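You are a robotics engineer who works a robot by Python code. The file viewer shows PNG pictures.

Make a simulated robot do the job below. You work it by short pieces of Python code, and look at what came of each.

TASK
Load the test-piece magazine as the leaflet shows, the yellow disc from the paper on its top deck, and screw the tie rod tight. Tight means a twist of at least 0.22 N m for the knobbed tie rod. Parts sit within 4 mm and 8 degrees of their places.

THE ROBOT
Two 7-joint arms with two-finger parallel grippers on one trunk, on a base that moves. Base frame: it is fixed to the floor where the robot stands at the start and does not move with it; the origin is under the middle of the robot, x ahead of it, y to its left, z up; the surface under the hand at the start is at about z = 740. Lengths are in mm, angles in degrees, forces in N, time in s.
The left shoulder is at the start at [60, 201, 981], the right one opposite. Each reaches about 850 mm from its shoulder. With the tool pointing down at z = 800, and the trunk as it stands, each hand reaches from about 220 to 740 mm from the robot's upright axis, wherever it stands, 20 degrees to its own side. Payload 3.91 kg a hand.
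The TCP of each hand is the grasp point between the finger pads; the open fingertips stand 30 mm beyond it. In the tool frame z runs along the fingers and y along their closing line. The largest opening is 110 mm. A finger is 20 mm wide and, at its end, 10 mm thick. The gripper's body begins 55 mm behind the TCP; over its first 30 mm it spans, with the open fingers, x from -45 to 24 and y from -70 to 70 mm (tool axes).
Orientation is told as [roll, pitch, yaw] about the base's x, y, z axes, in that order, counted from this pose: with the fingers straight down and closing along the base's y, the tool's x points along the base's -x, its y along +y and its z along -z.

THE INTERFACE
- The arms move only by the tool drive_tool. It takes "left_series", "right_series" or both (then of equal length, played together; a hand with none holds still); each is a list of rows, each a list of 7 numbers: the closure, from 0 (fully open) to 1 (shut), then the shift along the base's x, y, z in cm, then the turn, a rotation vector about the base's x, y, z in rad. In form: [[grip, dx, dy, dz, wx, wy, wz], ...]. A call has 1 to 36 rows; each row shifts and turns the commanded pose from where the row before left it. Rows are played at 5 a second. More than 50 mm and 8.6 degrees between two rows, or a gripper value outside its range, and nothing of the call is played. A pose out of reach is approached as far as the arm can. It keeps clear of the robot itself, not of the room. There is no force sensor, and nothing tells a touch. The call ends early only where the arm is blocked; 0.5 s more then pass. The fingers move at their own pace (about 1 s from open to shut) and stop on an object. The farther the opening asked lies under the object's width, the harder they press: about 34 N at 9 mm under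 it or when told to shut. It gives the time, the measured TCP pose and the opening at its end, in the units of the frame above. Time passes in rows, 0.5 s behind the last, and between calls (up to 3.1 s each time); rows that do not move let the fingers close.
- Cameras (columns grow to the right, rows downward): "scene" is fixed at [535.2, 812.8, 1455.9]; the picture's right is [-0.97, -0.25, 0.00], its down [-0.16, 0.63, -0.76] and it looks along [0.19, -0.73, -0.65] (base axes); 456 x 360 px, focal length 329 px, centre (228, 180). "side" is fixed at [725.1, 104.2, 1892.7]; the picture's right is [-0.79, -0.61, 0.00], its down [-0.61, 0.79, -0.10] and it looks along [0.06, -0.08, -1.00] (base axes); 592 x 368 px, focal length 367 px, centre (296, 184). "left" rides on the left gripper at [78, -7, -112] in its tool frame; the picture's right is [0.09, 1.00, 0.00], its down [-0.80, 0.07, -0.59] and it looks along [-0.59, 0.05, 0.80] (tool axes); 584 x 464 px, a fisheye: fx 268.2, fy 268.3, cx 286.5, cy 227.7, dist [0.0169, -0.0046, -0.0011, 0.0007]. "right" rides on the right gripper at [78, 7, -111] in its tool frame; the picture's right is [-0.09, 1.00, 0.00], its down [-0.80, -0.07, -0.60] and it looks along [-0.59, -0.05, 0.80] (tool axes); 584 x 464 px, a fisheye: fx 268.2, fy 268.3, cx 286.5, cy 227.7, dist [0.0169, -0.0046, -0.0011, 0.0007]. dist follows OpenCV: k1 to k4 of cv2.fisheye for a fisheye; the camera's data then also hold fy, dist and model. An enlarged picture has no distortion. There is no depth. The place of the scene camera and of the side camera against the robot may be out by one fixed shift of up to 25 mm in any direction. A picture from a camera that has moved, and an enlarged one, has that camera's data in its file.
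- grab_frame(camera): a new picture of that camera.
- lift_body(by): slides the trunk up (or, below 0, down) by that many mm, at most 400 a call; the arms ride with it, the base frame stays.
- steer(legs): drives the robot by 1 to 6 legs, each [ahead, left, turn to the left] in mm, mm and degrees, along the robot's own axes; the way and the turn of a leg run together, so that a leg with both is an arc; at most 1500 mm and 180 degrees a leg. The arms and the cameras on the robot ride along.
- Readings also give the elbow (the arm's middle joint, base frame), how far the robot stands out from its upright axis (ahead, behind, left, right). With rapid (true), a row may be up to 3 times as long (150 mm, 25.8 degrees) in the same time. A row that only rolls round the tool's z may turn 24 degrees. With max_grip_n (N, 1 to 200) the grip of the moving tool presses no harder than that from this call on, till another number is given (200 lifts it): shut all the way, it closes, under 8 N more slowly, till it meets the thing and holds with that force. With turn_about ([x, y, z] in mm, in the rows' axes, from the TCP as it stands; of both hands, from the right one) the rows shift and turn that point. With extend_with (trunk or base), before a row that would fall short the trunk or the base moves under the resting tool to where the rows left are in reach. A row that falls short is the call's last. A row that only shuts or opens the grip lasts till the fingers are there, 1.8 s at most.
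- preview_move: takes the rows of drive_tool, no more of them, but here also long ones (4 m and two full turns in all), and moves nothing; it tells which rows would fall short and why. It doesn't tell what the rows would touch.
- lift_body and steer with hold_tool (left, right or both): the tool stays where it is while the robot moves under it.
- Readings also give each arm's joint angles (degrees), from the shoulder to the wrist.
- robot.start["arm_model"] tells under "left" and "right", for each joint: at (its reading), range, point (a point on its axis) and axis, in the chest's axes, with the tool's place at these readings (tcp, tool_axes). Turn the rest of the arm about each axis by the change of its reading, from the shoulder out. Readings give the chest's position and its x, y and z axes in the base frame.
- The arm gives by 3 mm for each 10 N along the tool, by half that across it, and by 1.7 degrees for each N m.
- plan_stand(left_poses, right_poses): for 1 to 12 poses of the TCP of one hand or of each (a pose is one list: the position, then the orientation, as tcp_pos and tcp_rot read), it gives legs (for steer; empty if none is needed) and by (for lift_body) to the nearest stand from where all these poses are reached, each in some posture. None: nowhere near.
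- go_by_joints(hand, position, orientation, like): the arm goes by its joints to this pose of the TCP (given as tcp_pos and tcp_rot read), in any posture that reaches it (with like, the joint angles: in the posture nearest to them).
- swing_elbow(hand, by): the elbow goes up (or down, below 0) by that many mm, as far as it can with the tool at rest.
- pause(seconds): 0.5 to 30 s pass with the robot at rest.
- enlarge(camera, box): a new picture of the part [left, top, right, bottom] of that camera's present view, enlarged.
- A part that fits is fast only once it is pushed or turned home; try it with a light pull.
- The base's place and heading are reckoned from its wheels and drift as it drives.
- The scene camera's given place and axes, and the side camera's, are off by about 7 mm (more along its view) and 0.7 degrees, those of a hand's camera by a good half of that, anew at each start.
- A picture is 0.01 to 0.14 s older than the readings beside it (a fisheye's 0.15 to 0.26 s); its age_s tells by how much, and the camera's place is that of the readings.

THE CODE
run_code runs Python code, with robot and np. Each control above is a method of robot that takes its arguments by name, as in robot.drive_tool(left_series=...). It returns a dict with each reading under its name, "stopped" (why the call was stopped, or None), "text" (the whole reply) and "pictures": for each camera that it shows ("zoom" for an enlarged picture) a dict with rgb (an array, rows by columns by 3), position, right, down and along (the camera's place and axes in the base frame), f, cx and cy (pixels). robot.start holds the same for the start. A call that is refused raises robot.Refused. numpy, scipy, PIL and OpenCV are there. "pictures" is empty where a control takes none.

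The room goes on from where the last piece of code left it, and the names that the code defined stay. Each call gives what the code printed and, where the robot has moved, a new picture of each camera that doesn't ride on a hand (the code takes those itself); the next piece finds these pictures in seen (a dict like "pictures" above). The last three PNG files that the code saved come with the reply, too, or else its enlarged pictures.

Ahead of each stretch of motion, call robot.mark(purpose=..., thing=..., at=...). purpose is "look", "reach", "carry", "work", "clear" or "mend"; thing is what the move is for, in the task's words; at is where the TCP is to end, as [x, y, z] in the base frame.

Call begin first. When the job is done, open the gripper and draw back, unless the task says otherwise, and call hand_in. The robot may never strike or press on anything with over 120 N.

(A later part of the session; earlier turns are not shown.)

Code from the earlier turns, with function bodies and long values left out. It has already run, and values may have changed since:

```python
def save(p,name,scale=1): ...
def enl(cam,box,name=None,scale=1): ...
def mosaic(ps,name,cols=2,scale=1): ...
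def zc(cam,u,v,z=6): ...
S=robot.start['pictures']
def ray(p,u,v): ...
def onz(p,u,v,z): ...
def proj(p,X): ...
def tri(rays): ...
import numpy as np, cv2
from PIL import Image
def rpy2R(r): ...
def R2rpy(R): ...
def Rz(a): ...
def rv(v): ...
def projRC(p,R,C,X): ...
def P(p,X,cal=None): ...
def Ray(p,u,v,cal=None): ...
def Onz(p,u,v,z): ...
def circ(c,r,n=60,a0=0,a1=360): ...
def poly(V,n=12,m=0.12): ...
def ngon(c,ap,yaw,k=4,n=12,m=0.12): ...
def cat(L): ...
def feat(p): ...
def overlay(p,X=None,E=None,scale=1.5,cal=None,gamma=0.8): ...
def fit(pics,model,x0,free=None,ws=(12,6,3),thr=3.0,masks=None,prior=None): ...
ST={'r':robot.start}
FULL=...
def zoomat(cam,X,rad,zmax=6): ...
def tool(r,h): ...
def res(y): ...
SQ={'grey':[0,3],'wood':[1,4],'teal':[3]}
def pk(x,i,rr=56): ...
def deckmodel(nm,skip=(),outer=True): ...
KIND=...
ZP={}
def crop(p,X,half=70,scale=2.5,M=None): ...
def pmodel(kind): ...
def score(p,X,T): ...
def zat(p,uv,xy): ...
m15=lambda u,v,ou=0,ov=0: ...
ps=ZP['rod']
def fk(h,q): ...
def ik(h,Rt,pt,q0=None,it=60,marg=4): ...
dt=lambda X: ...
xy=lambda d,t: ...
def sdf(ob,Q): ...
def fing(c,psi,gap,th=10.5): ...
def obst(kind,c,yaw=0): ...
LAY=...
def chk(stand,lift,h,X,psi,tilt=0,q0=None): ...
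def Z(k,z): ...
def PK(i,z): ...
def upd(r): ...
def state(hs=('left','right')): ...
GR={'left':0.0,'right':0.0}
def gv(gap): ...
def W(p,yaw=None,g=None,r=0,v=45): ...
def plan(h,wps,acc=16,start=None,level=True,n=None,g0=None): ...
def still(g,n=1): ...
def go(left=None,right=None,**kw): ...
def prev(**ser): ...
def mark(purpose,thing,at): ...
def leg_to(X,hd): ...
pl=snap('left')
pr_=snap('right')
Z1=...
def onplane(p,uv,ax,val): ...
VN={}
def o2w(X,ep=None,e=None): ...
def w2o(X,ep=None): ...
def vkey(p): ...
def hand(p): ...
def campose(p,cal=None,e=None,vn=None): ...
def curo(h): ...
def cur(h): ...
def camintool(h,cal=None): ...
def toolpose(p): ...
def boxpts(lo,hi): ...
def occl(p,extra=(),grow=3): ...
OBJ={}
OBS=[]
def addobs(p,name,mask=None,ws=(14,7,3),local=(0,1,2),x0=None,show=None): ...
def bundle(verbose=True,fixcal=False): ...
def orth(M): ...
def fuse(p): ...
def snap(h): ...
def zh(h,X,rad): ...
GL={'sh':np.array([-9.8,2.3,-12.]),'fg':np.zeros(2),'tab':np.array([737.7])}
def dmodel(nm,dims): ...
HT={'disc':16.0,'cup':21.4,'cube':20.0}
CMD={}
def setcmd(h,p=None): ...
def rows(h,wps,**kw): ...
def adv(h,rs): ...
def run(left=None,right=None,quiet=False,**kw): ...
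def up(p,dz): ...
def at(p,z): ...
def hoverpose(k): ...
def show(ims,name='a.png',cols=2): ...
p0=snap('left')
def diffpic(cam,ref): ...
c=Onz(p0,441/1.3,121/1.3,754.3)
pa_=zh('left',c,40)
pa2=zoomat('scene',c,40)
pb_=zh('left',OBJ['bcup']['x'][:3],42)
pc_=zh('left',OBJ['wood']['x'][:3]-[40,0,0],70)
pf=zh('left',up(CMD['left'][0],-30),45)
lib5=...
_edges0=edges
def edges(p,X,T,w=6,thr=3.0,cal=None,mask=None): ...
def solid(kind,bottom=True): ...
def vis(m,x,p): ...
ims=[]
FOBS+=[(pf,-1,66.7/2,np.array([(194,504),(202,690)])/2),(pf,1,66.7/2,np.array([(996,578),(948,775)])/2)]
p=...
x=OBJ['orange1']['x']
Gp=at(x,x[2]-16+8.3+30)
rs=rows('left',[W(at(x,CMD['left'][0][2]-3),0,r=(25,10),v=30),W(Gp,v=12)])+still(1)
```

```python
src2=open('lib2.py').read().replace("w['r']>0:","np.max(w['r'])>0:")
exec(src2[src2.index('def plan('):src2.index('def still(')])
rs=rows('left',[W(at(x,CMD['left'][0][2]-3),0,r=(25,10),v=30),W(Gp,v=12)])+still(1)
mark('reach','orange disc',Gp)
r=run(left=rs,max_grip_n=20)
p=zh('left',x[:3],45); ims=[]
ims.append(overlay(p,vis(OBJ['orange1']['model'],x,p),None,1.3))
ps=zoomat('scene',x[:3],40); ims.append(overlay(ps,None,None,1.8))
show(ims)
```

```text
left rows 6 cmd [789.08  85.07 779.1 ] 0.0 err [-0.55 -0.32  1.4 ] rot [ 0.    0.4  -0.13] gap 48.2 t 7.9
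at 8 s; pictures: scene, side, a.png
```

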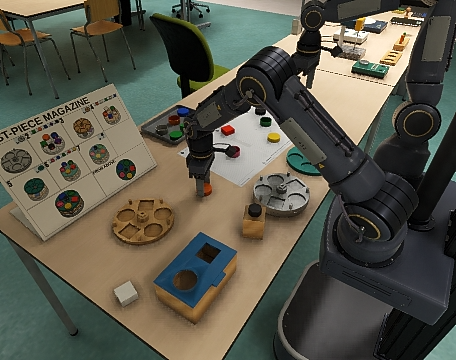

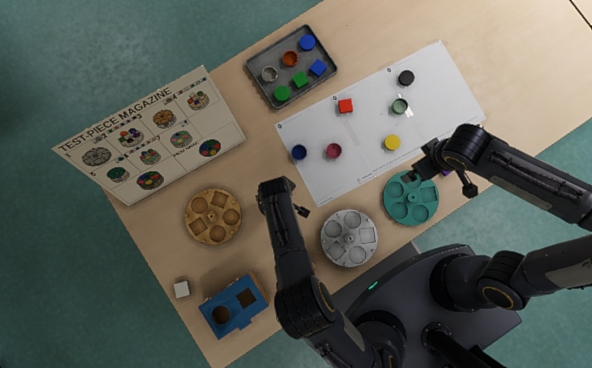

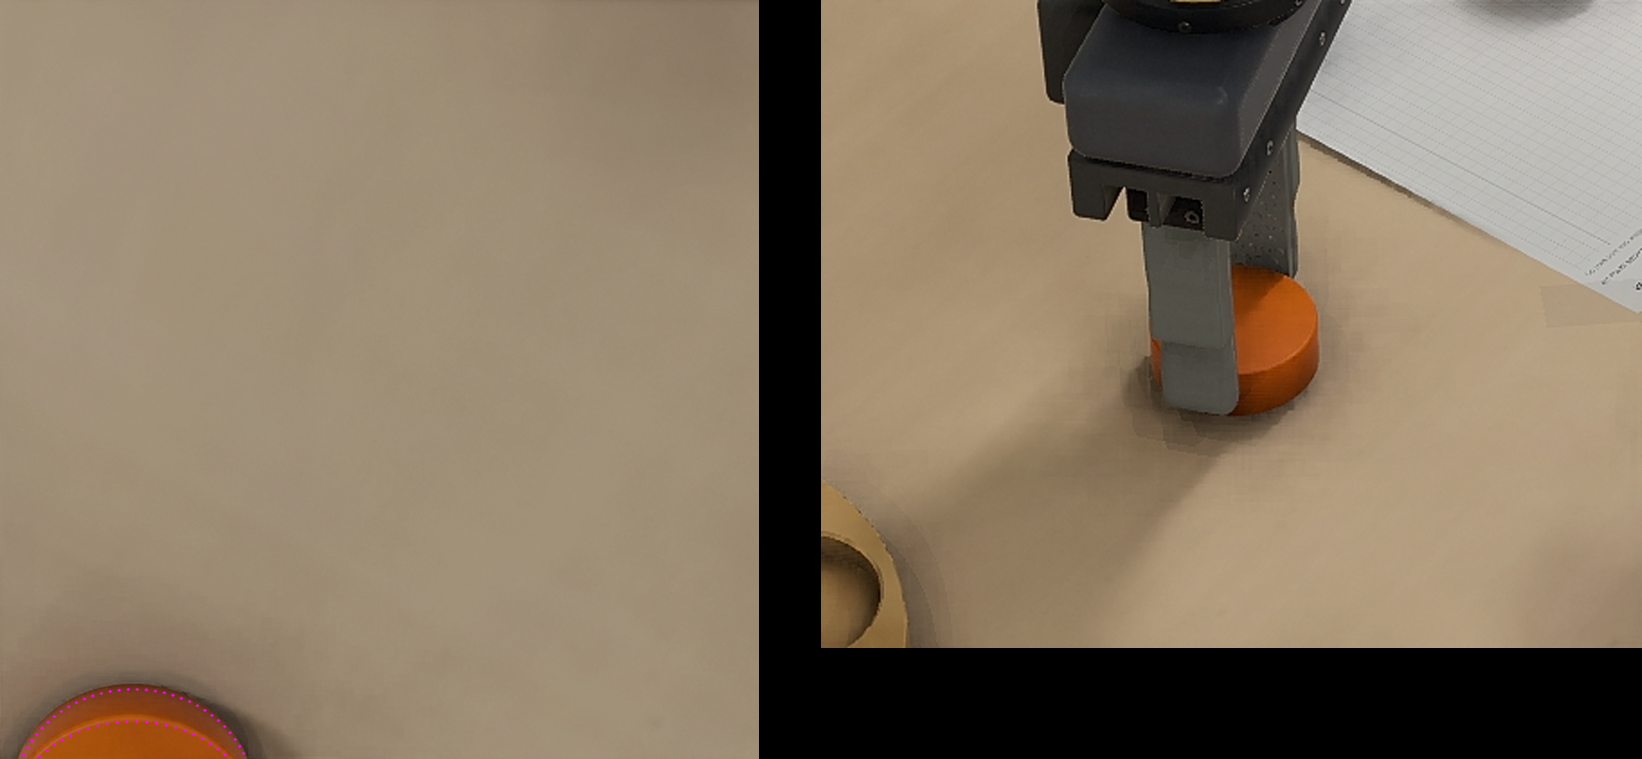

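```python
_zh2=zh
def zh(h,X,rad):
    if FULL[h].get('tm')!=ST['r']['time']: snap(h)['tm']=ST['r']['time']
    return _zh2(h,X,rad)
def intool(p,X):
    R,t=toolpose(p); return R.T@(np.array(X[:3])-t)
p=zh('left',x[:3],42); m=OBJ['orange1']['model']
xa,_,q=fit([p],m,x,[0,1,2],ws=(12,6,3),masks=[occl(p)]); print(xa,q,intool(p,xa))
xb,_,q=fit([p],m,x,[0,1,3],ws=(12,6,3),masks=[occl(p)]); print(xb,q,intool(p,xb))
print(toolpose(p)[1],R2rpy(toolpose(p)[0]))
Image.fromarray(overlay(p,vis(m,xa,p),None,2)).save('a.png'); pg=p
```

```text
[787.96  84.63 756.8   24.23   0.  ] {'n': 75, 'med': 0.235390121440481, 'inl': 0.96} [ 0.59 -0.06 23.98]
[787.96  84.64 756.8   24.23   0.  ] {'n': 78, 'med': 0.22640711894355842, 'inl': 0.9358974358974359} [ 0.59 -0.06 23.98]
[788.69  84.69 780.77] [ 0.02  0.34 -0.08]
at 8 s; pictures: a.png
```

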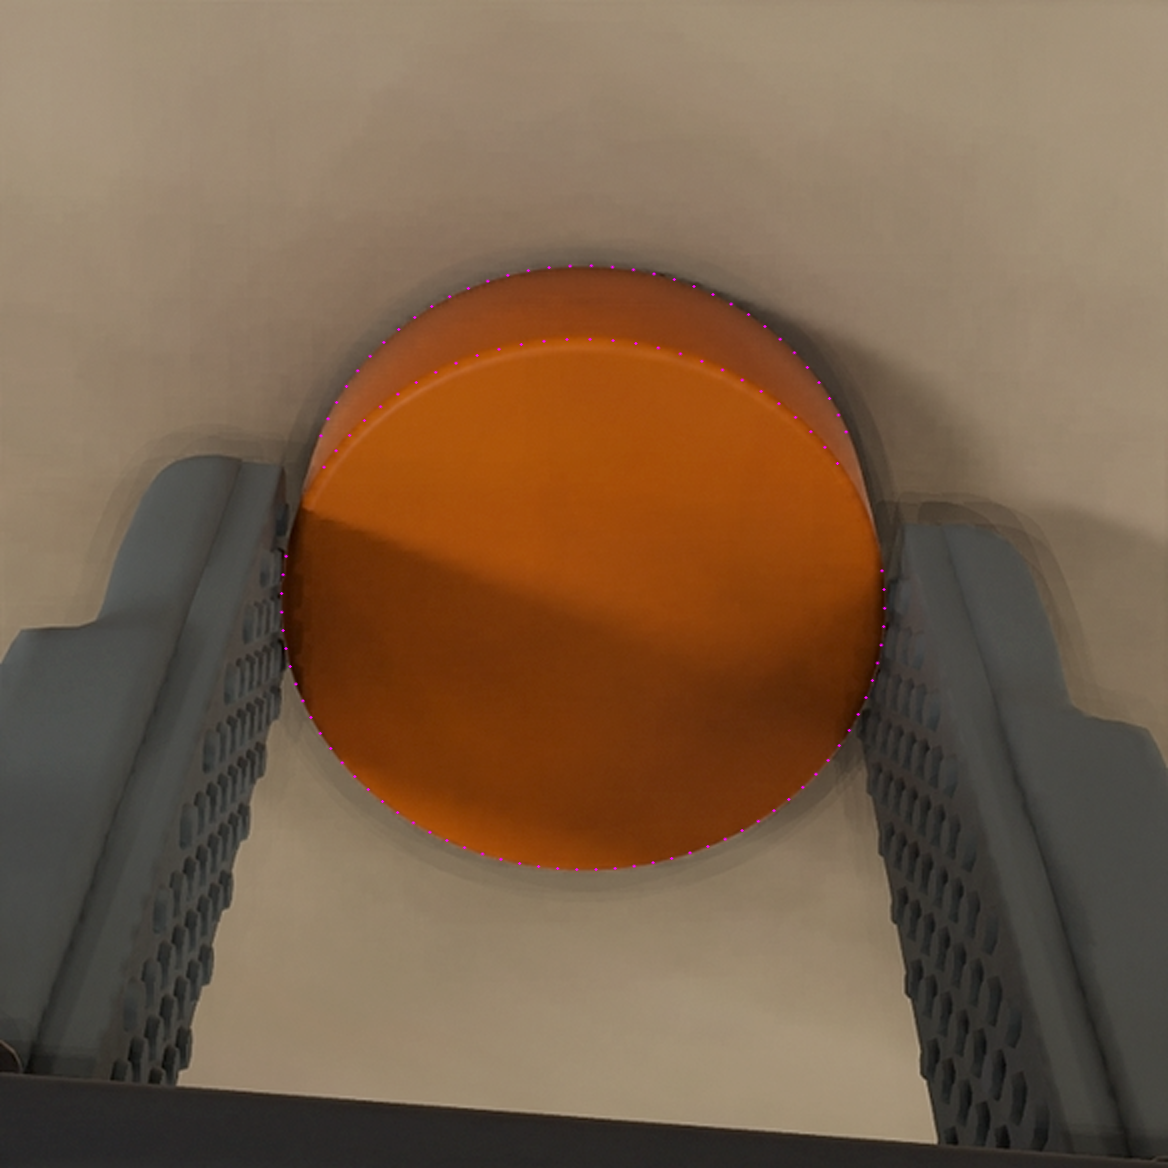

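```python
HELD={'left':dict(k='orange',off=intool(p,xa),r=24.23)}
def pocket(dk,i,x=None):
    x=OBJ[dk]['x'] if x is None else x
    return pk(x,i,55*OBJ[dk]['x'][4])
def tcp_for(h,top,psi):
    return np.array(top)-rpy2R([0,0,psi])@HELD[h]['off']
psi=5; c=pocket('grey',1); T_=tcp_for('left',up(c,10+16),psi)
a=CMD['left'][0]
rs=rows('left',[W(at(a,T_[2]+32),r=(45,50)),W(up(T_,32),psi,r=(50,26)),W(T_,v=20)])
print(prev(left=rs))
mark('carry','orange disc',T_)
r=run(left=rs)
def heldhull(p,h,grow=1.5):
    R,t=toolpose(p); H_=HELD[h]; kind=KIND[H_['k']]; c=t+R@H_['off']
    if kind=='cube': 
        yaw=R2rpy(R)[2]+H_.get('yaw',0); X=boxpts((-20-grow,-20-grow,-HT[kind]),(20+grow,20+grow,0))@Rz(yaw).T+c
    else: X=np.vstack([circ(c,24.3+grow,24)[0],circ(up(c,-HT[kind]),24.3+grow,24)[0]])
    return X
pd=zh('left',OBJ['grey']['x'][:3]+[15,0,0],95); ims=[]
print(addobs(pd,'grey',mask=occl(pd,[heldhull(pd,'left')]),ws=(10,5,2.5),show=ims),OBJ['grey']['x'])
ph=zh('left',up(T_,-32),42); R,t=toolpose(ph)
xa,_,q=fit([ph],m,[*(t+R@HELD['left']['off']),24.23,0],[0,1,2],ws=(8,4,2.5),masks=[occl(ph)]); print(xa,q,intool(ph,xa))
print(t,R2rpy(R))
ims.append(overlay(ph,np.vstack([vis(m,xa,ph),OBJ['grey']['model'](OBJ['grey']['x'],0)[0]]),None,1))
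mosaic(ims,'a.png',2,1.5)
```

```text
every row is in reach
left rows 9 cmd [605.55  60.28 818.54] 5.0 err [0.36 1.18 0.16] rot [-0.2   0.3   4.87] gap 48.2 t 10.0
(array([548.14,  51.93, 763.01,  80.79,   0.99]), {'n': 252, 'med': 0.4659994284016303, 'inl': 0.8571428571428571}, 237) [550.97  51.78 768.56  80.83   0.99]
[604.88  61.21 795.36  24.23   0.  ] {'n': 75, 'med': 0.17811183424203905, 'inl': 0.96} [ 0.57 -0.13 23.99]
[605.55  61.49 819.34] [-0.23  0.29  4.87]
at 10 s; pictures: scene, side, a.png
```

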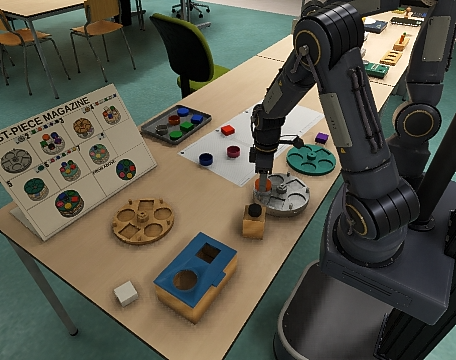

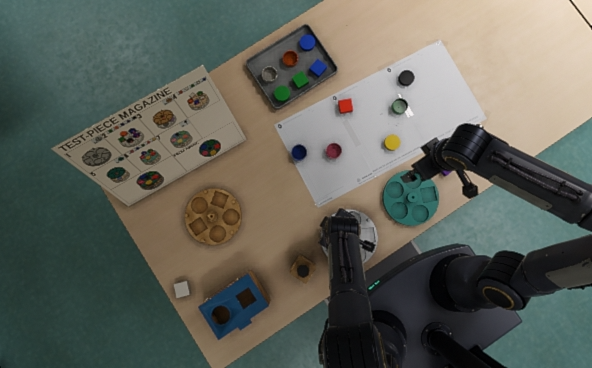

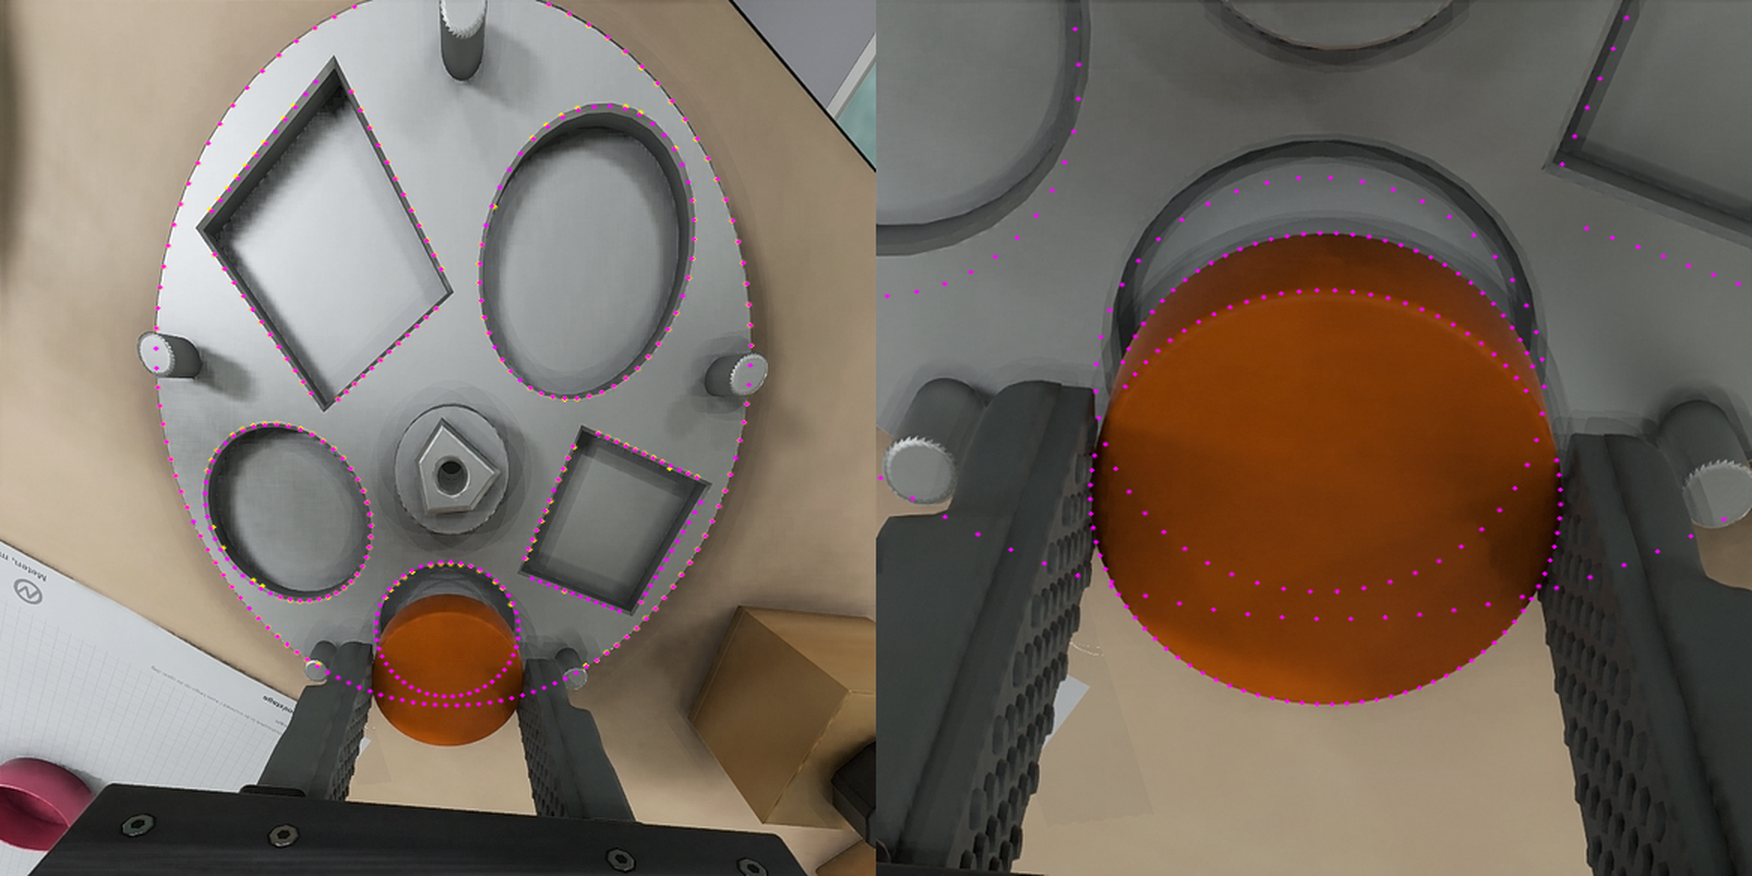

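```python
OBS.pop()
old=pd
r=robot.grab_frame(camera='left'); print(r['taken'], r['pictures']['left']['age_s'], r['pictures']['left']['position'])
FULL['left']['tm']=None
pd=zh('left',OBJ['grey']['x'][:3]+[15,0,0],95); ims=[]
print(pd['position'],old['position'],pd['age_s'],old['age_s'])
print(addobs(pd,'grey',mask=occl(pd,[heldhull(pd,'left')]),ws=(10,5,2.5),show=ims),OBJ['grey']['x'])
print(np.abs(pd['rgb'].astype(int)-old['rgb']).mean())
```

```text
0.211 [530.  48. 932.]
[530.36  47.96 931.36] [530.36  47.96 931.36] 0.211 0.211
(array([548.14,  51.93, 763.  ,  80.81,   0.99]), {'n': 258, 'med': 0.4561445395869258, 'inl': 0.8449612403100775}, 232) [550.97  51.78 768.56  80.83   0.99]
4.466558766497779
at 10 s; pictures: 134_zoom.png
```

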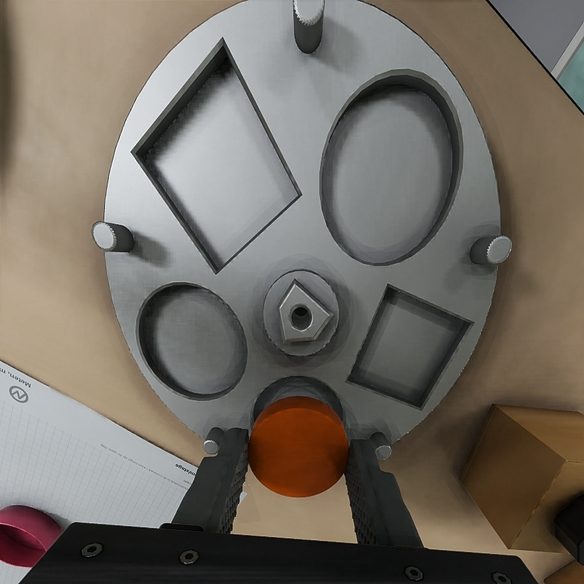

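```python
OBS.pop()
r=upd(robot.pause(seconds=0.5)); state(['left'])
pd=zh('left',OBJ['grey']['x'][:3]+[15,0,0],95); ims=[]
print(pd['position'],old['position'],pd['age_s'],old['age_s'])
print(addobs(pd,'grey',mask=occl(pd,[heldhull(pd,'left')]),ws=(10,5,2.5),show=ims),OBJ['grey']['x'])
print(np.abs(pd['rgb'].astype(int)-old['rgb']).mean())
mosaic(ims,'a.png',1,1.5)
```

```text
left [607.8, 61.3, 819.2] [-0.2, 0.3, 4.9] gap 48.2 q [-33.2, 37.4, -12.5, 114.8, -17.5, 37.6, 61.2]
t 10.5 base [223.5, 121.3, -18.9] chest [223.4, 118.9, 978.7]
[530.65  48.08 931.81] [530.36  47.96 931.36] 0.224 0.211
(array([548.99,  51.84, 767.79,  80.77,   0.99]), {'n': 247, 'med': 0.47710341790721733, 'inl': 0.8299595141700404}, 208) [550.97  51.78 768.56  80.83   0.99]
15.229852771001438
at 11 s; pictures: scene, side, a.png
```

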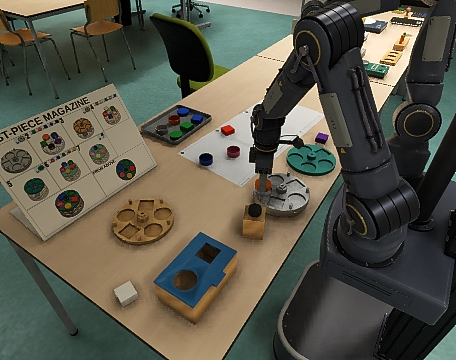

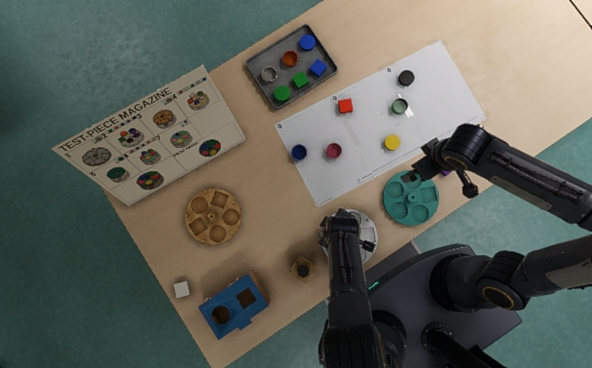

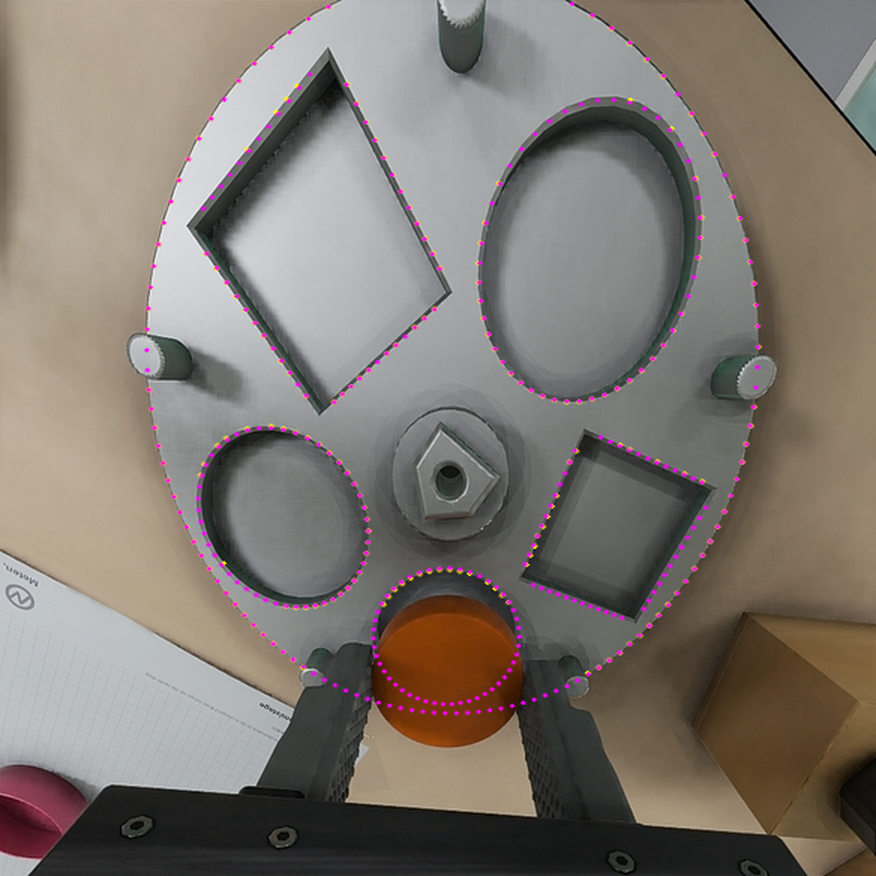

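```python
VS={vkey(pa_):6.0,vkey(pl):2.0,vkey(pr_):2.0}
src=open('lib3.py').read().replace('y[idx[k]]/[.08,.08,.08,.45,.45,.45]','y[idx[k]]/(np.array([.08,.08,.08,.7,.7,.7])*VS.get(k,1))')
exec(src[src.index('def bundle'):])
print(addobs(pg,'orange1',ws=(6,3)))
bundle()
for k_,v in VN.items(): print(k_,v)
for k in ['grey','teal','wood','orange1','bcup','purple']: print(k,OBJ[k]['x'])
```

```text
(array([788.03,  84.65, 756.72,  24.23,   0.  ]), {'n': 67, 'med': 0.15915570217494285, 'inl': 0.835820895522388}, 67)
scene [ 0.55  0.25  0.04  5.59 13.45  2.75] +- [0.02 0.07 0.06 1.59 0.87 1.58]
side [-0.19  0.08  0.26  9.62  9.68 16.09] +- [0.06 0.05 0.09 1.37 1.48 1.56]
left [ 0.32 -0.15 -0.66  1.36  0.17  0.02] +- [0.08 0.09 0.07 0.27 0.27 0.8 ]
right [ 0.16 -0.16  0.47 -2.46  0.1  11.55] +- [0.1  0.09 0.08 0.3  0.31 0.68]
sh [ -9.02   2.29 -11.78] +- [3.69 4.19 5.43]
fg [-0.38  0.37] +- [0.09 0.22]
tab [740.54] +- [0.92]
('ep', 1) [-0.26  0.55 -0.02] +- [0.87 1.   0.1 ]
cost 1115.0079521815853 [(58.0, ('left', 0, 'teal')), (56.9, ('scene', None, 'teal')), (52.6, ('side', None, 'teal')), (47.4, ('right', 1, 'grey')), (45.1, ('left', 1, 'teal')), (42.3, ('right', 1, 'teal'))]
view noise rms [0.08 0.08 0.04 0.94 0.61 0.37] 7
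('left', 0, (np.float64(342.0), np.float64(144.4), np.float64(1137.7))) [-0.06 -0.   -0.02 -0.48 -1.07 -0.36]
('right', 0, (np.float64(322.6), np.float64(-187.8), np.float64(1113.6))) [-0.03  0.04  0.01  0.51  1.07  0.06]
('left', 1, (np.float64(592.6), np.float64(145.0), np.float64(1138.1))) [ 0.12  0.02 -0.08 -1.96 -0.04  0.51]
('right', 1, (np.float64(467.9), np.float64(-162.0), np.float64(1113.0))) [ 0.12 -0.2  -0.03 -0.77 -0.18  0.07]
('left', 1, (np.float64(773.1), np.float64(52.7), np.float64(913.9))) [ 0.08 -0.05  0.05 -0.88 -0.47 -0.57]
('left', 1, (np.float64(530.7), np.float64(48.1), np.float64(931.8))) [ 0.01 -0.    0.02  0.7  -0.16  0.43]
('left', 1, (np.float64(712.7), np.float64(77.5), np.float64(892.8))) [ 0.    0.01 -0.    0.01  0.23 -0.21]
grey [551.13  51.81 768.12  80.82   0.99]
teal [ 471.03 -162.83  753.44   83.24    0.99]
wood [917.8  250.82 752.97  -0.51   1.  ]
orange1 [789.42  85.07 756.3   24.25   0.  ]
bcup [828.89 -65.39 761.69  24.08   0.  ]
purple [ 438.87 -305.81  760.54   19.91   74.92]
at 11 s; pictures: none, as the robot has not moved
```

```python
gx=OBJ['grey']['x']
zs=[zh('left',pocket('grey',i),36) for i in range(5)]
def deck2(nm,D,outer=True,skip=(),hub=True):
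    def m(x,p):
        c=x[:3]; L=[circ(c,D['R'],150)] if outer else []
        for i in range(5):
            if i in skip: continue
            o=pk(x,i,D['ring']); oi=up(o,-D['ch'])
            if i in SQ[nm]: L+=[ngon(o,D['so'],x[3]-72*i,4,14),ngon(oi,D['si'],x[3]-72*i,4,14)]
            else: L+=[circ(o,D['ro'],56),circ(oi,D['ri'],56)]
        if hub: L.append(circ(up(c,D['hh']),D['hr'],40))
        return cat(L)
    return m
D0=dict(R=85.2,ring=54.7,ro=26.35,ri=25.3,so=22.5,si=21.4,ch=1.0,hh=15.8,hr=15.7)
m2=deck2('grey',D0)
mosaic([overlay(p,m2(gx,p)[0],None,1.05) for p in zs]+[overlay(zh('left',up(gx[:3],18),22),m2(gx,p)[0],None,1.05)],'a.png',3)
```

```text
at 11 s; pictures: a.png
```

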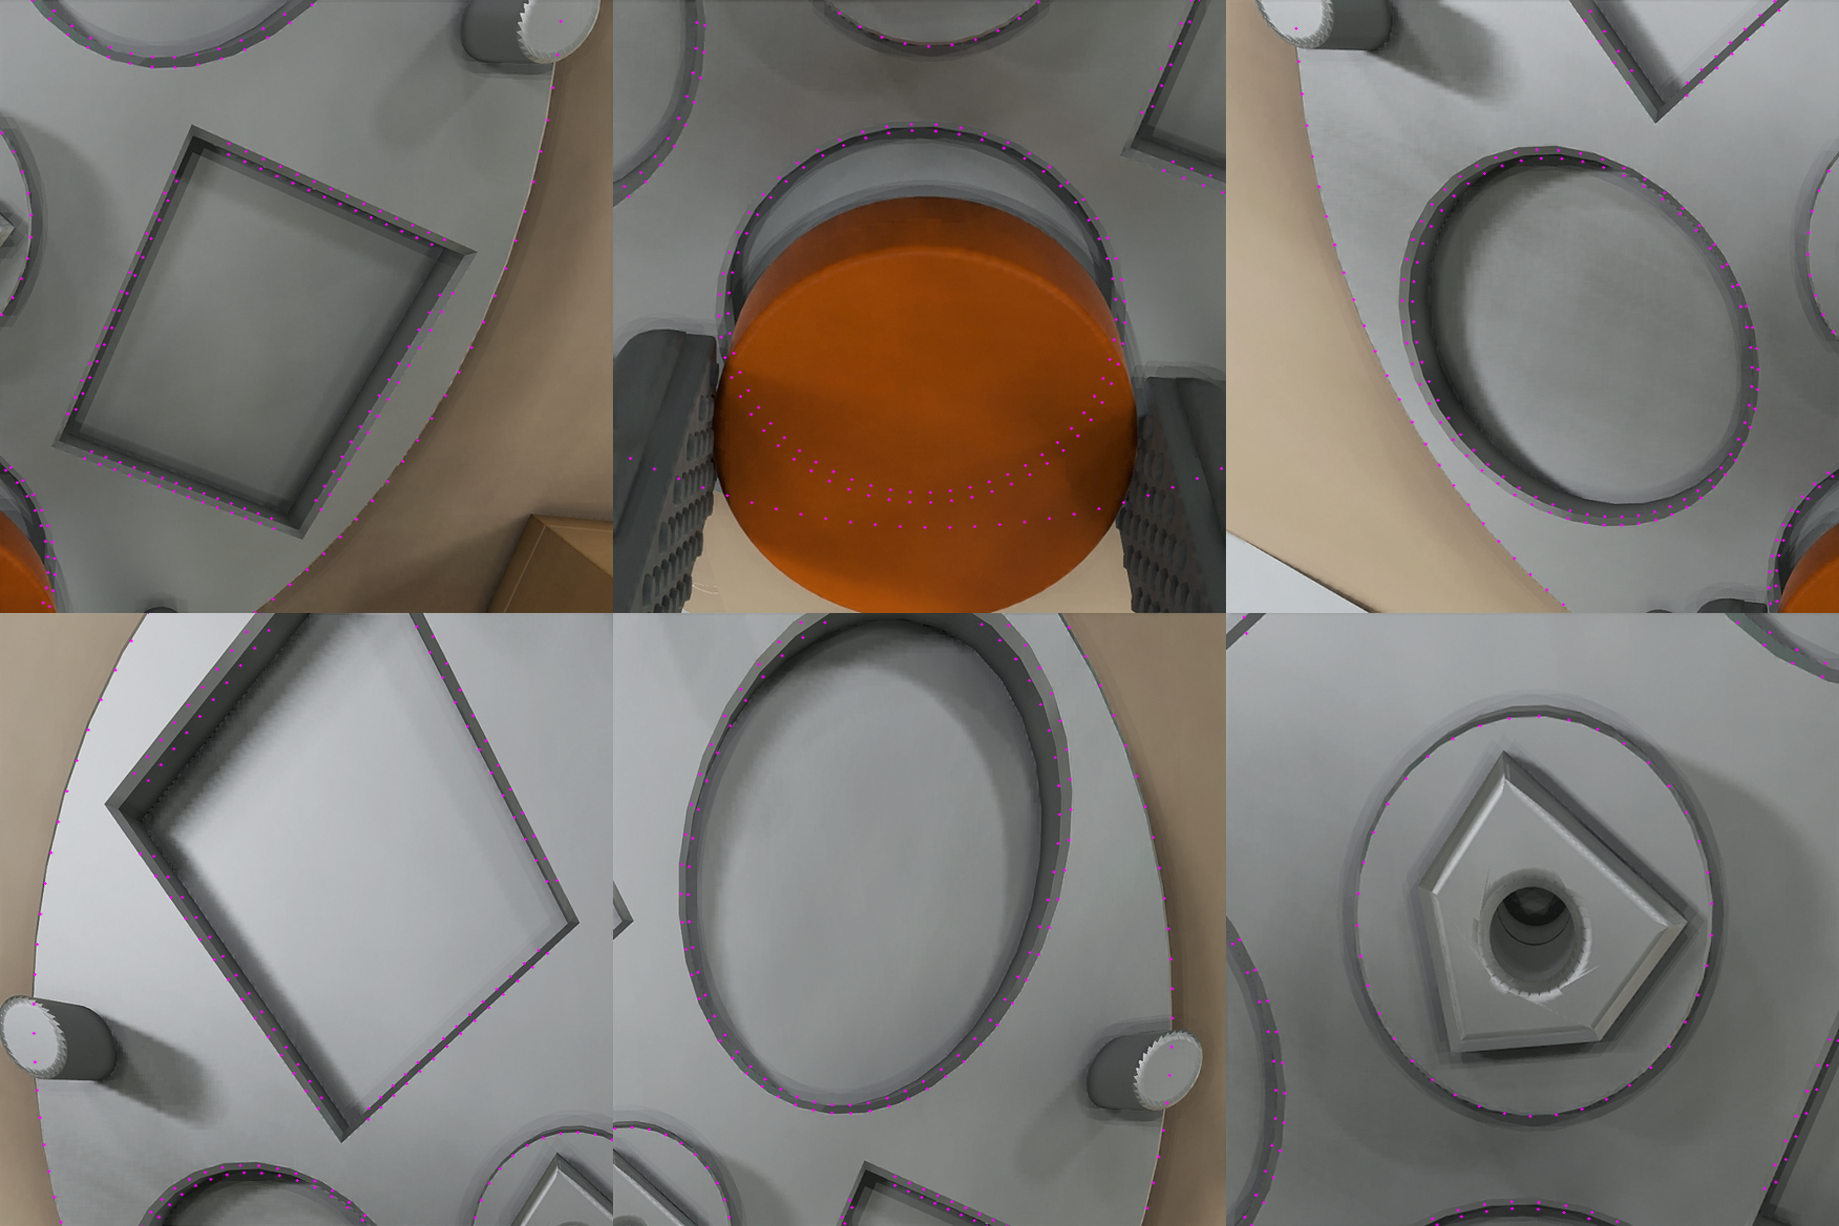

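```python
keys=['ring','ro','ri','so','si','ch','hh','hr']
def mD(x,p): return deck2('grey',dict(D0,**dict(zip(keys,x[4:]))))(x,p)
pics=zs+[pd]; mk=[occl(p,[heldhull(p,'left')]) for p in pics]
xf,obs,q=fit(pics,mD,[*gx[:4]]+[D0[k] for k in keys],[0,1,2,3,4,5,6,7,8,10,11],ws=(4,3,2),thr=2.0,masks=mk); print(xf,q)
D1=dict(D0,**dict(zip(keys,xf[4:])))
ph=zh('left',up(CMD['left'][0],-32),42); R,t=toolpose(ph)
xa,_,q=fit([ph],solid('disc'),[*(t+R@HELD['left']['off']),24.24,0],[0,1,2],ws=(8,4,2.5),masks=[occl(ph)]); print(xa,q,intool(ph,xa))
c=pk(xf,1,D1['ring']); print('pocket',c,'delta',c-up(xa[:3],-16), 'tool',t,CMD['left'])
# floor depth from the far wall of the square pocket
A=Onz(zs[0],301/1.05,529/1.05,xf[2]-1); print('floor',zat(zs[0],(288/1.05,506/1.05),A)-xf[2])
```

```text
[551.03  51.64 767.85  80.8   54.81  26.61  25.61  22.71  21.72   1.    16.92  15.53] {'n': 1158, 'med': 0.15153027747364656, 'inl': 0.9732297063903281}
[607.29  61.33 796.13  24.24   0.  ] {'n': 72, 'med': 0.1802100092907106, 'inl': 0.9722222222222222} [ 0.48 -0.08 24.1 ]
pocket [605.19  60.03 767.85] delta [ -2.09  -1.31 -12.27] tool [607.86  61.55 820.22] (array([605.55,  60.28, 818.54]), np.float64(5.000000000000002))
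floor -10.32680334224699
at 11 s; pictures: 145_zoom.png
```

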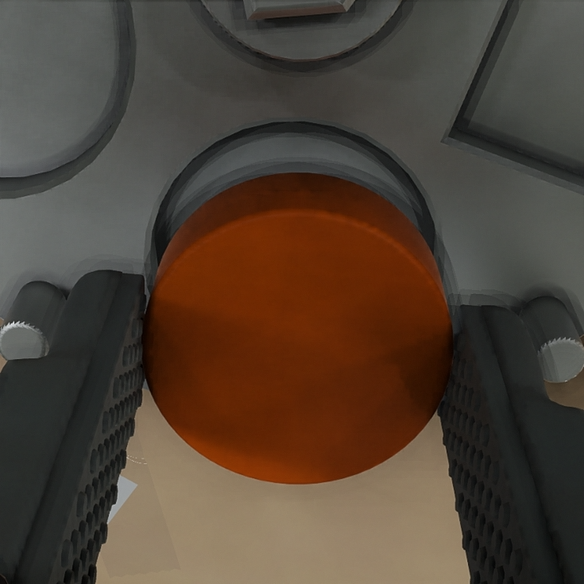

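```python
dl=c-up(xa[:3],-16); a=CMD['left'][0]
T1=a+[dl[0],dl[1],-4]; T2=a+dl+[0,0,-7.0]
rs=rows('left',[W(T1,r=2,v=5),W(T2,v=6)],acc=6)+still(1,2)
mark('carry','orange disc',T2)
r=run(left=rs)
def measure(h,dk,i,Dd,skip=(),extra=(),name='a.png',ws=(8,4,2.5),rad=95,hub=False):
    H_=HELD[h]; kind=KIND[H_['k']]; x0=OBJ[dk]['x'][:4]
    R,t=toolpose(snap(h)); c=t+R@H_['off']
    ph=zh(h,up(c,-8),46); pd=zh(h,x0[:3],rad); m2=deck2(dk,Dd,skip=skip,hub=hub)
    x0p=[*c,H_['r'],R2rpy(R)[2]+H_.get('yaw',0)]; ms=solid(kind,bottom=H_.get('bottom',True))
    xa,_,qa=fit([ph],ms,x0p,[0,1,2]+([4] if kind=='cube' else []),ws=(12,6,3),masks=[occl(ph)])
    H_['now']=intool(ph,xa)
    mk=[occl(p,[heldhull(p,h)]+list(extra)) for p in(pd,ph)]
    xd,_,qd=fit([pd],deck2(dk,dict(Dd,ri=Dd['ro'],si=Dd['so'],ch=0),skip=skip,hub=False),x0,ws=ws[:-1],masks=mk[:1])
    xd,ob,qd=fit([pd,ph],m2,xd,ws=(3,2),thr=2.0,masks=mk)
    pc=pk(xd,i,Dd['ring']); dl=pc-up(xa[:3],-HT[kind]); dy=((xd[3]-72*i-xa[4])+45)%90-45 if kind=='cube' else 0
    print('piece in tool',H_['now'],qa);print('deck',xd,qd); print('delta',dl,'dyaw %.2f'%dy,'tool',t,R2rpy(R))
    mosaic([overlay(pd,m2(xd,pd)[0][::2],None,1.3),overlay(ph,np.vstack([vis(ms,xa,ph),m2(xd,ph)[0]]),None,1.3)],name,2)
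    return dl,dy,xd,xa,pd
HELD['left']['bottom']=False; HELD['left']['r']=24.24
o=measure('left','grey',1,D1)
```

```text
left rows 7 cmd [603.46  58.97 799.26] 5.0 err [1.46 1.22 1.34] rot [-0.1   0.2   4.88] gap 48.2 t 12.0
piece in tool [ 0.72 -0.09 23.87] {'n': 54, 'med': 0.34404273214467795, 'inl': 1.0}
deck [550.58  51.64 766.74  80.8 ] {'n': 527, 'med': 0.10228618209301879, 'inl': 0.9658444022770398}
delta [0.35 0.31 6.32] dyaw 0.00 tool [605.2   59.95 800.27] [-0.21  0.24  4.88]
at 12 s; pictures: scene, side, a.png
```

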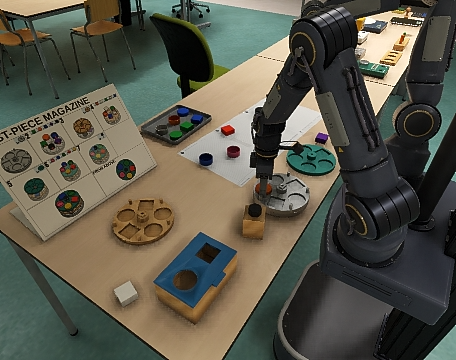

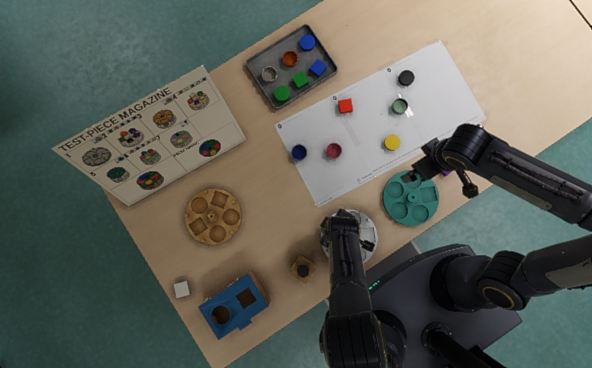

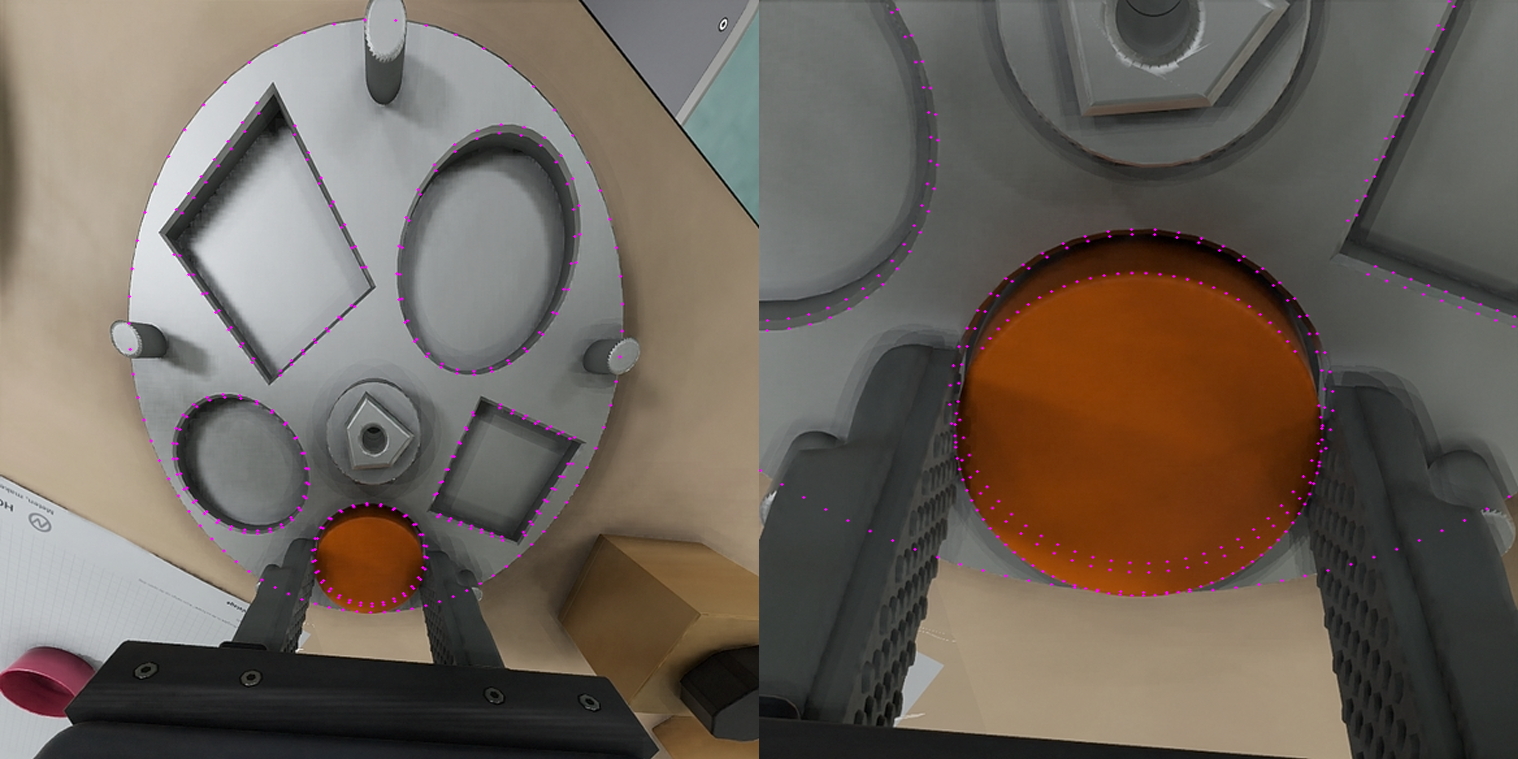

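```python
NAME=dict(purple='purple block',yellow='yellow disc',gcup='green cup',black='black disc',red='red block',pink='pink cup',bcup='blue cup',orange='orange disc',white='white block',wcup='white cup',ocup='orange cup',bdisc='blue disc',bcube='blue block',gcube='green block',gdisc='green disc')
WID={'disc':48.5,'cup':48.2,'cube':39.8}
def release(h,extra=6):
    k=HELD[h]['k']; mark('clear',NAME[k],CMD[h][0])
    return run(**{h:still(gv(WID[KIND[k]]+extra))})
def reach_rows(h,k,psi,zt,gap=None,rise=True):
    H=hoverpose(k); a=CMD[h][0]; gp=gv(WID[KIND[k]]+16 if gap is None else gap)
    wps=([W(at(a,zt),r=(max(zt-a[2]-22,5),60))] if rise else [])+[W(at(H,max(zt if rise else 0,H[2]+30)),psi,gp,r=(70,28)),W(H,v=25)]
    rs=rows(h,wps); return rs+still(gp,2),H
def lookpiece(h,k,name='a.png',free=(0,1,2)):
    o=OBJ[k]; p=zh(h,up(o['x'][:3],-8),48); kind=KIND[k]
    x,_,q=fit([p],o['model'],o['x'],[0,1]+([4] if kind=='cube' else []),ws=(24,12,6,3),masks=[occl(p)])
    x,_,q=fit([p],o['model'],x,list(free)+([4] if kind=='cube' else []),ws=(4,2.5),masks=[occl(p)])
    print(k,'seen',x,'was',o['x'],q,'in tool',intool(p,x))
    mosaic([overlay(FULL[h],None,None,1.2),overlay(p,vis(o['model'],x,p),None,1.2)],name,2)
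    return x,p
addobs(o[4],'grey',mask=occl(o[4],[heldhull(o[4],'left')]),ws=(6,3))
release('left')
pseat=zh('left',pocket('grey',1),46)
xs,_,q=fit([pseat],solid('disc',False),o[3],[0,1,2],ws=(8,4,2.5),masks=[occl(pseat)]); print('seated',xs,intool(pseat,xs),q)
CMD['left']=(toolpose(pseat)[1],CMD['left'][1])
rs,H=reach_rows('left','bcup',-45,850); print(prev(left=rs))
mark('reach','blue cup',H); r=run(left=rs)
x,p=lookpiece('left','bcup')
```

```text
left rows 1 cmd [603.46  58.97 799.26] 5.0 err [0.36 0.92 0.74] rot [-0.1   0.3   4.68] gap 56.3 t 13.2
seated [603.95  59.25 776.47  24.24   4.88] [ 0.58 -0.72 24.  ] {'n': 61, 'med': 0.24270761986033973, 'inl': 1.0}
every row is in reach
left rows 13 cmd [828.89 -65.39 809.69] -45.0 err [-3.12 -0.2  -0.19] rot [  0.3    0.2  -45.02] gap 64.3 t 15.9
bcup seen [829.5  -66.08 761.8   24.08   0.  ] was [828.89 -65.39 761.69  24.08   0.  ] {'n': 73, 'med': 0.1937637960513596, 'inl': 0.9863013698630136} in tool [-2.26  1.72 48.65]
at 16 s; pictures: scene, side, a.png
```

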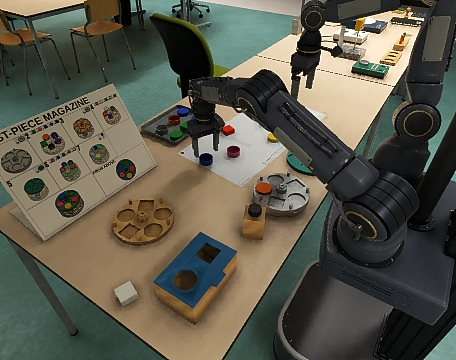

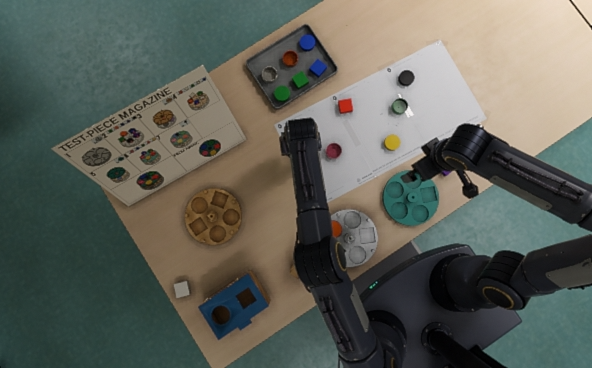

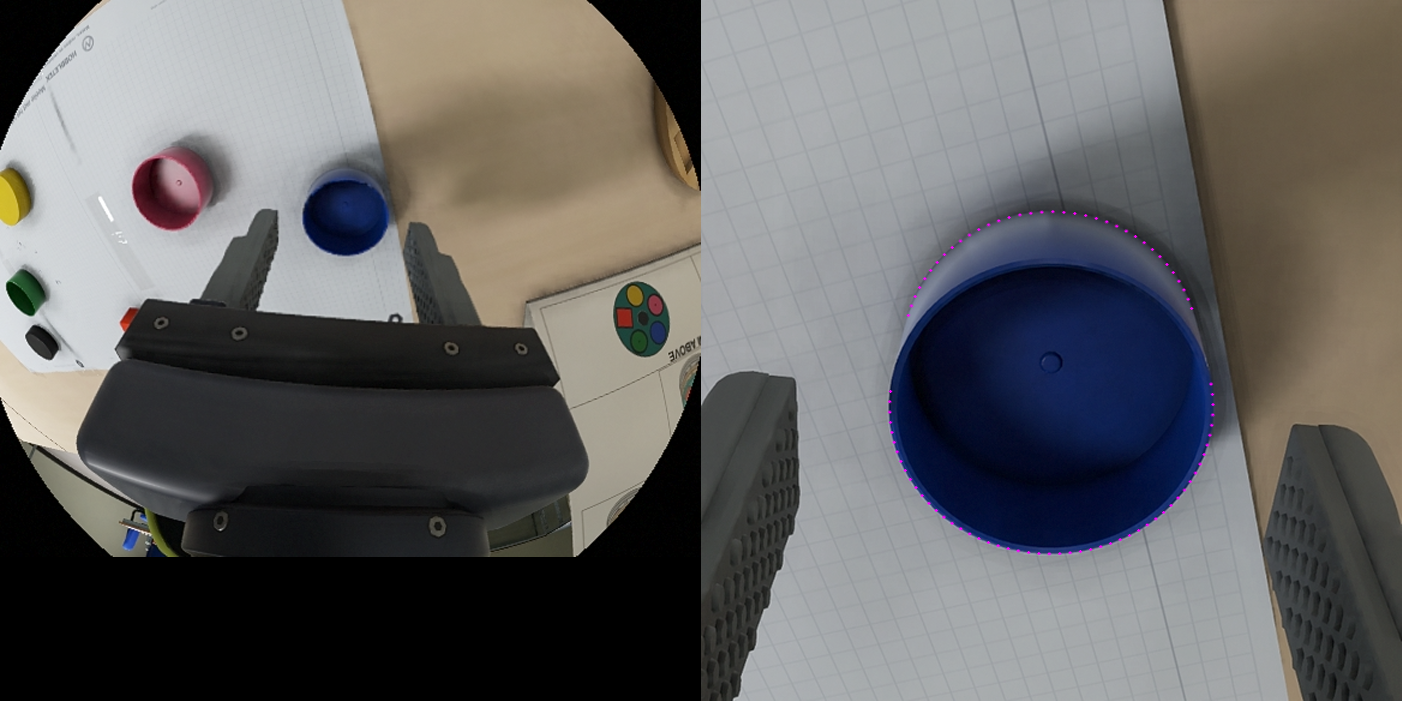

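```python
def grasp(h,k,x,p,psi=None,force=20,tip=None):
    kind=KIND[k]; R,t=toolpose(p); CMD[h]=(t.copy(),R2rpy(R)[2]); tip={'disc':8.0,'cup':10,'cube':10}[kind] if tip is None else tip
    Gp=at(x,x[2]-HT[kind]+tip+30); y0=CMD[h][1]
    if kind=='cube': psi=y0+((x[4]-y0+45)%90-45)
    elif psi is None: psi=y0
    rs=rows(h,[W(at(x,t[2]-8),psi,r=5,v=14),W(Gp,v=14)],acc=12)+still(GR[h])+still(1)
    mark('reach',NAME[k],Gp); r=run(**{h:rs},max_grip_n=force)
    HELD[h]=dict(k=k,off=np.array([0,0,Gp[2]-x[2]]),r=x[3],yaw=0)
    p=zh(h,up(x[:3],-8),44); m=solid(kind)
    xa,_,q=fit([p],m,x,[0,1,2]+([4] if kind=='cube' else []),ws=(12,6,3),masks=[occl(p)])
    HELD[h]['off']=intool(p,xa)
    if kind=='cube': HELD[h]['yaw']=(xa[4]-R2rpy(toolpose(p)[0])[2]+45)%90-45
    print('held',HELD[h],q); Image.fromarray(overlay(p,vis(m,xa,p),None,1.0)).save('b.png')
    ok=abs(r[h+'_finger_gap']-WID[kind])<3 and np.hypot(*HELD[h]['off'][:2])<4
    return ok
def carry(h,dk,i,psi,Dd,zclear=None,hov=10,via=()):
    k=HELD[h]['k']; kind=KIND[k]; c=pk(OBJ[dk]['x'],i,Dd['ring'])
    if kind=='cube': psi=psi+((OBJ[dk]['x'][3]-72*i-HELD[h]['yaw']-psi+45)%90-45)
    T_=tcp_for(h,up(c,hov+HT[kind]),psi); a=CMD[h][0]; zc_=T_[2]+30 if zclear is None else zclear
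    rs=rows(h,[W(at(a,zc_),r=(max(zc_-a[2]-28,10),60))]+list(via)+[W(at(T_,zc_),psi,r=(50,zc_-T_[2]-8)),W(T_,v=20)])+still(1,2)
    pv=prev(**{h:rs})
    if 'every row' not in pv: print(pv); return None
    mark('carry',NAME[k],T_); return run(**{h:rs})
def insert(h,dl,dy,depth=6.3):
    a,y=CMD[h]; k=HELD[h]['k']
    T1=a+[dl[0],dl[1],min(dl[2]*0.35,0)]; T2=a+dl+[0,0,-depth]
    rs=rows(h,[W(T1,y+dy,r=2,v=5),W(T2,v=6)],acc=6)+still(1,2)
    mark('carry',NAME[k],T2); r=run(**{h:rs}); HELD[h]['bottom']=False; return r
addobs(p,'bcup',ws=(6,3))
def placed(dk,ks):
    return [np.vstack([circ(up(pk(OBJ[dk]['x'],LAY[dk].index(j),54.8),z),29.5 if KIND[j]=='cube' else 26,24)[0] for z in (0,HT[KIND[j]]-6)]) for j in ks]
if grasp('left','bcup',x,p):
    carry('left','grey',2,-63,D1)
    o=measure('left','grey',2,D1,extra=placed('grey',['orange']))
```

```text
left rows 6 cmd [829.5  -66.08 780.4 ] -44.97 err [ 1.97  0.58 -2.5 ] rot [  0.1   -0.1  -44.92] gap 47.6 t 18.5
held {'k': 'bcup', 'off': array([ 1.32,  0.11, 18.17]), 'r': np.float64(24.07912325753311), 'yaw': 0} {'n': 61, 'med': 0.24442382312108651, 'inl': 1.0}
left rows 13 cmd [576.37   1.67 817.69] -63.0 err [ 0.53  1.24 -2.29] rot [  0.     0.   -62.82] gap 47.7 t 21.2
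piece in tool [ 1.47  0.04 18.04] {'n': 61, 'med': 0.1654894356429972, 'inl': 0.9836065573770492}
deck [549.    51.17 766.05  80.86] {'n': 527, 'med': 0.11176066892823834, 'inl': 0.9639468690702088}
delta [-2.85 -2.11 -9.75] dyaw 0.00 tool [577.23   3.06 815.23] [  0.05  -0.05 -62.75]
at 21 s; pictures: scene, side, b.png, a.png
```

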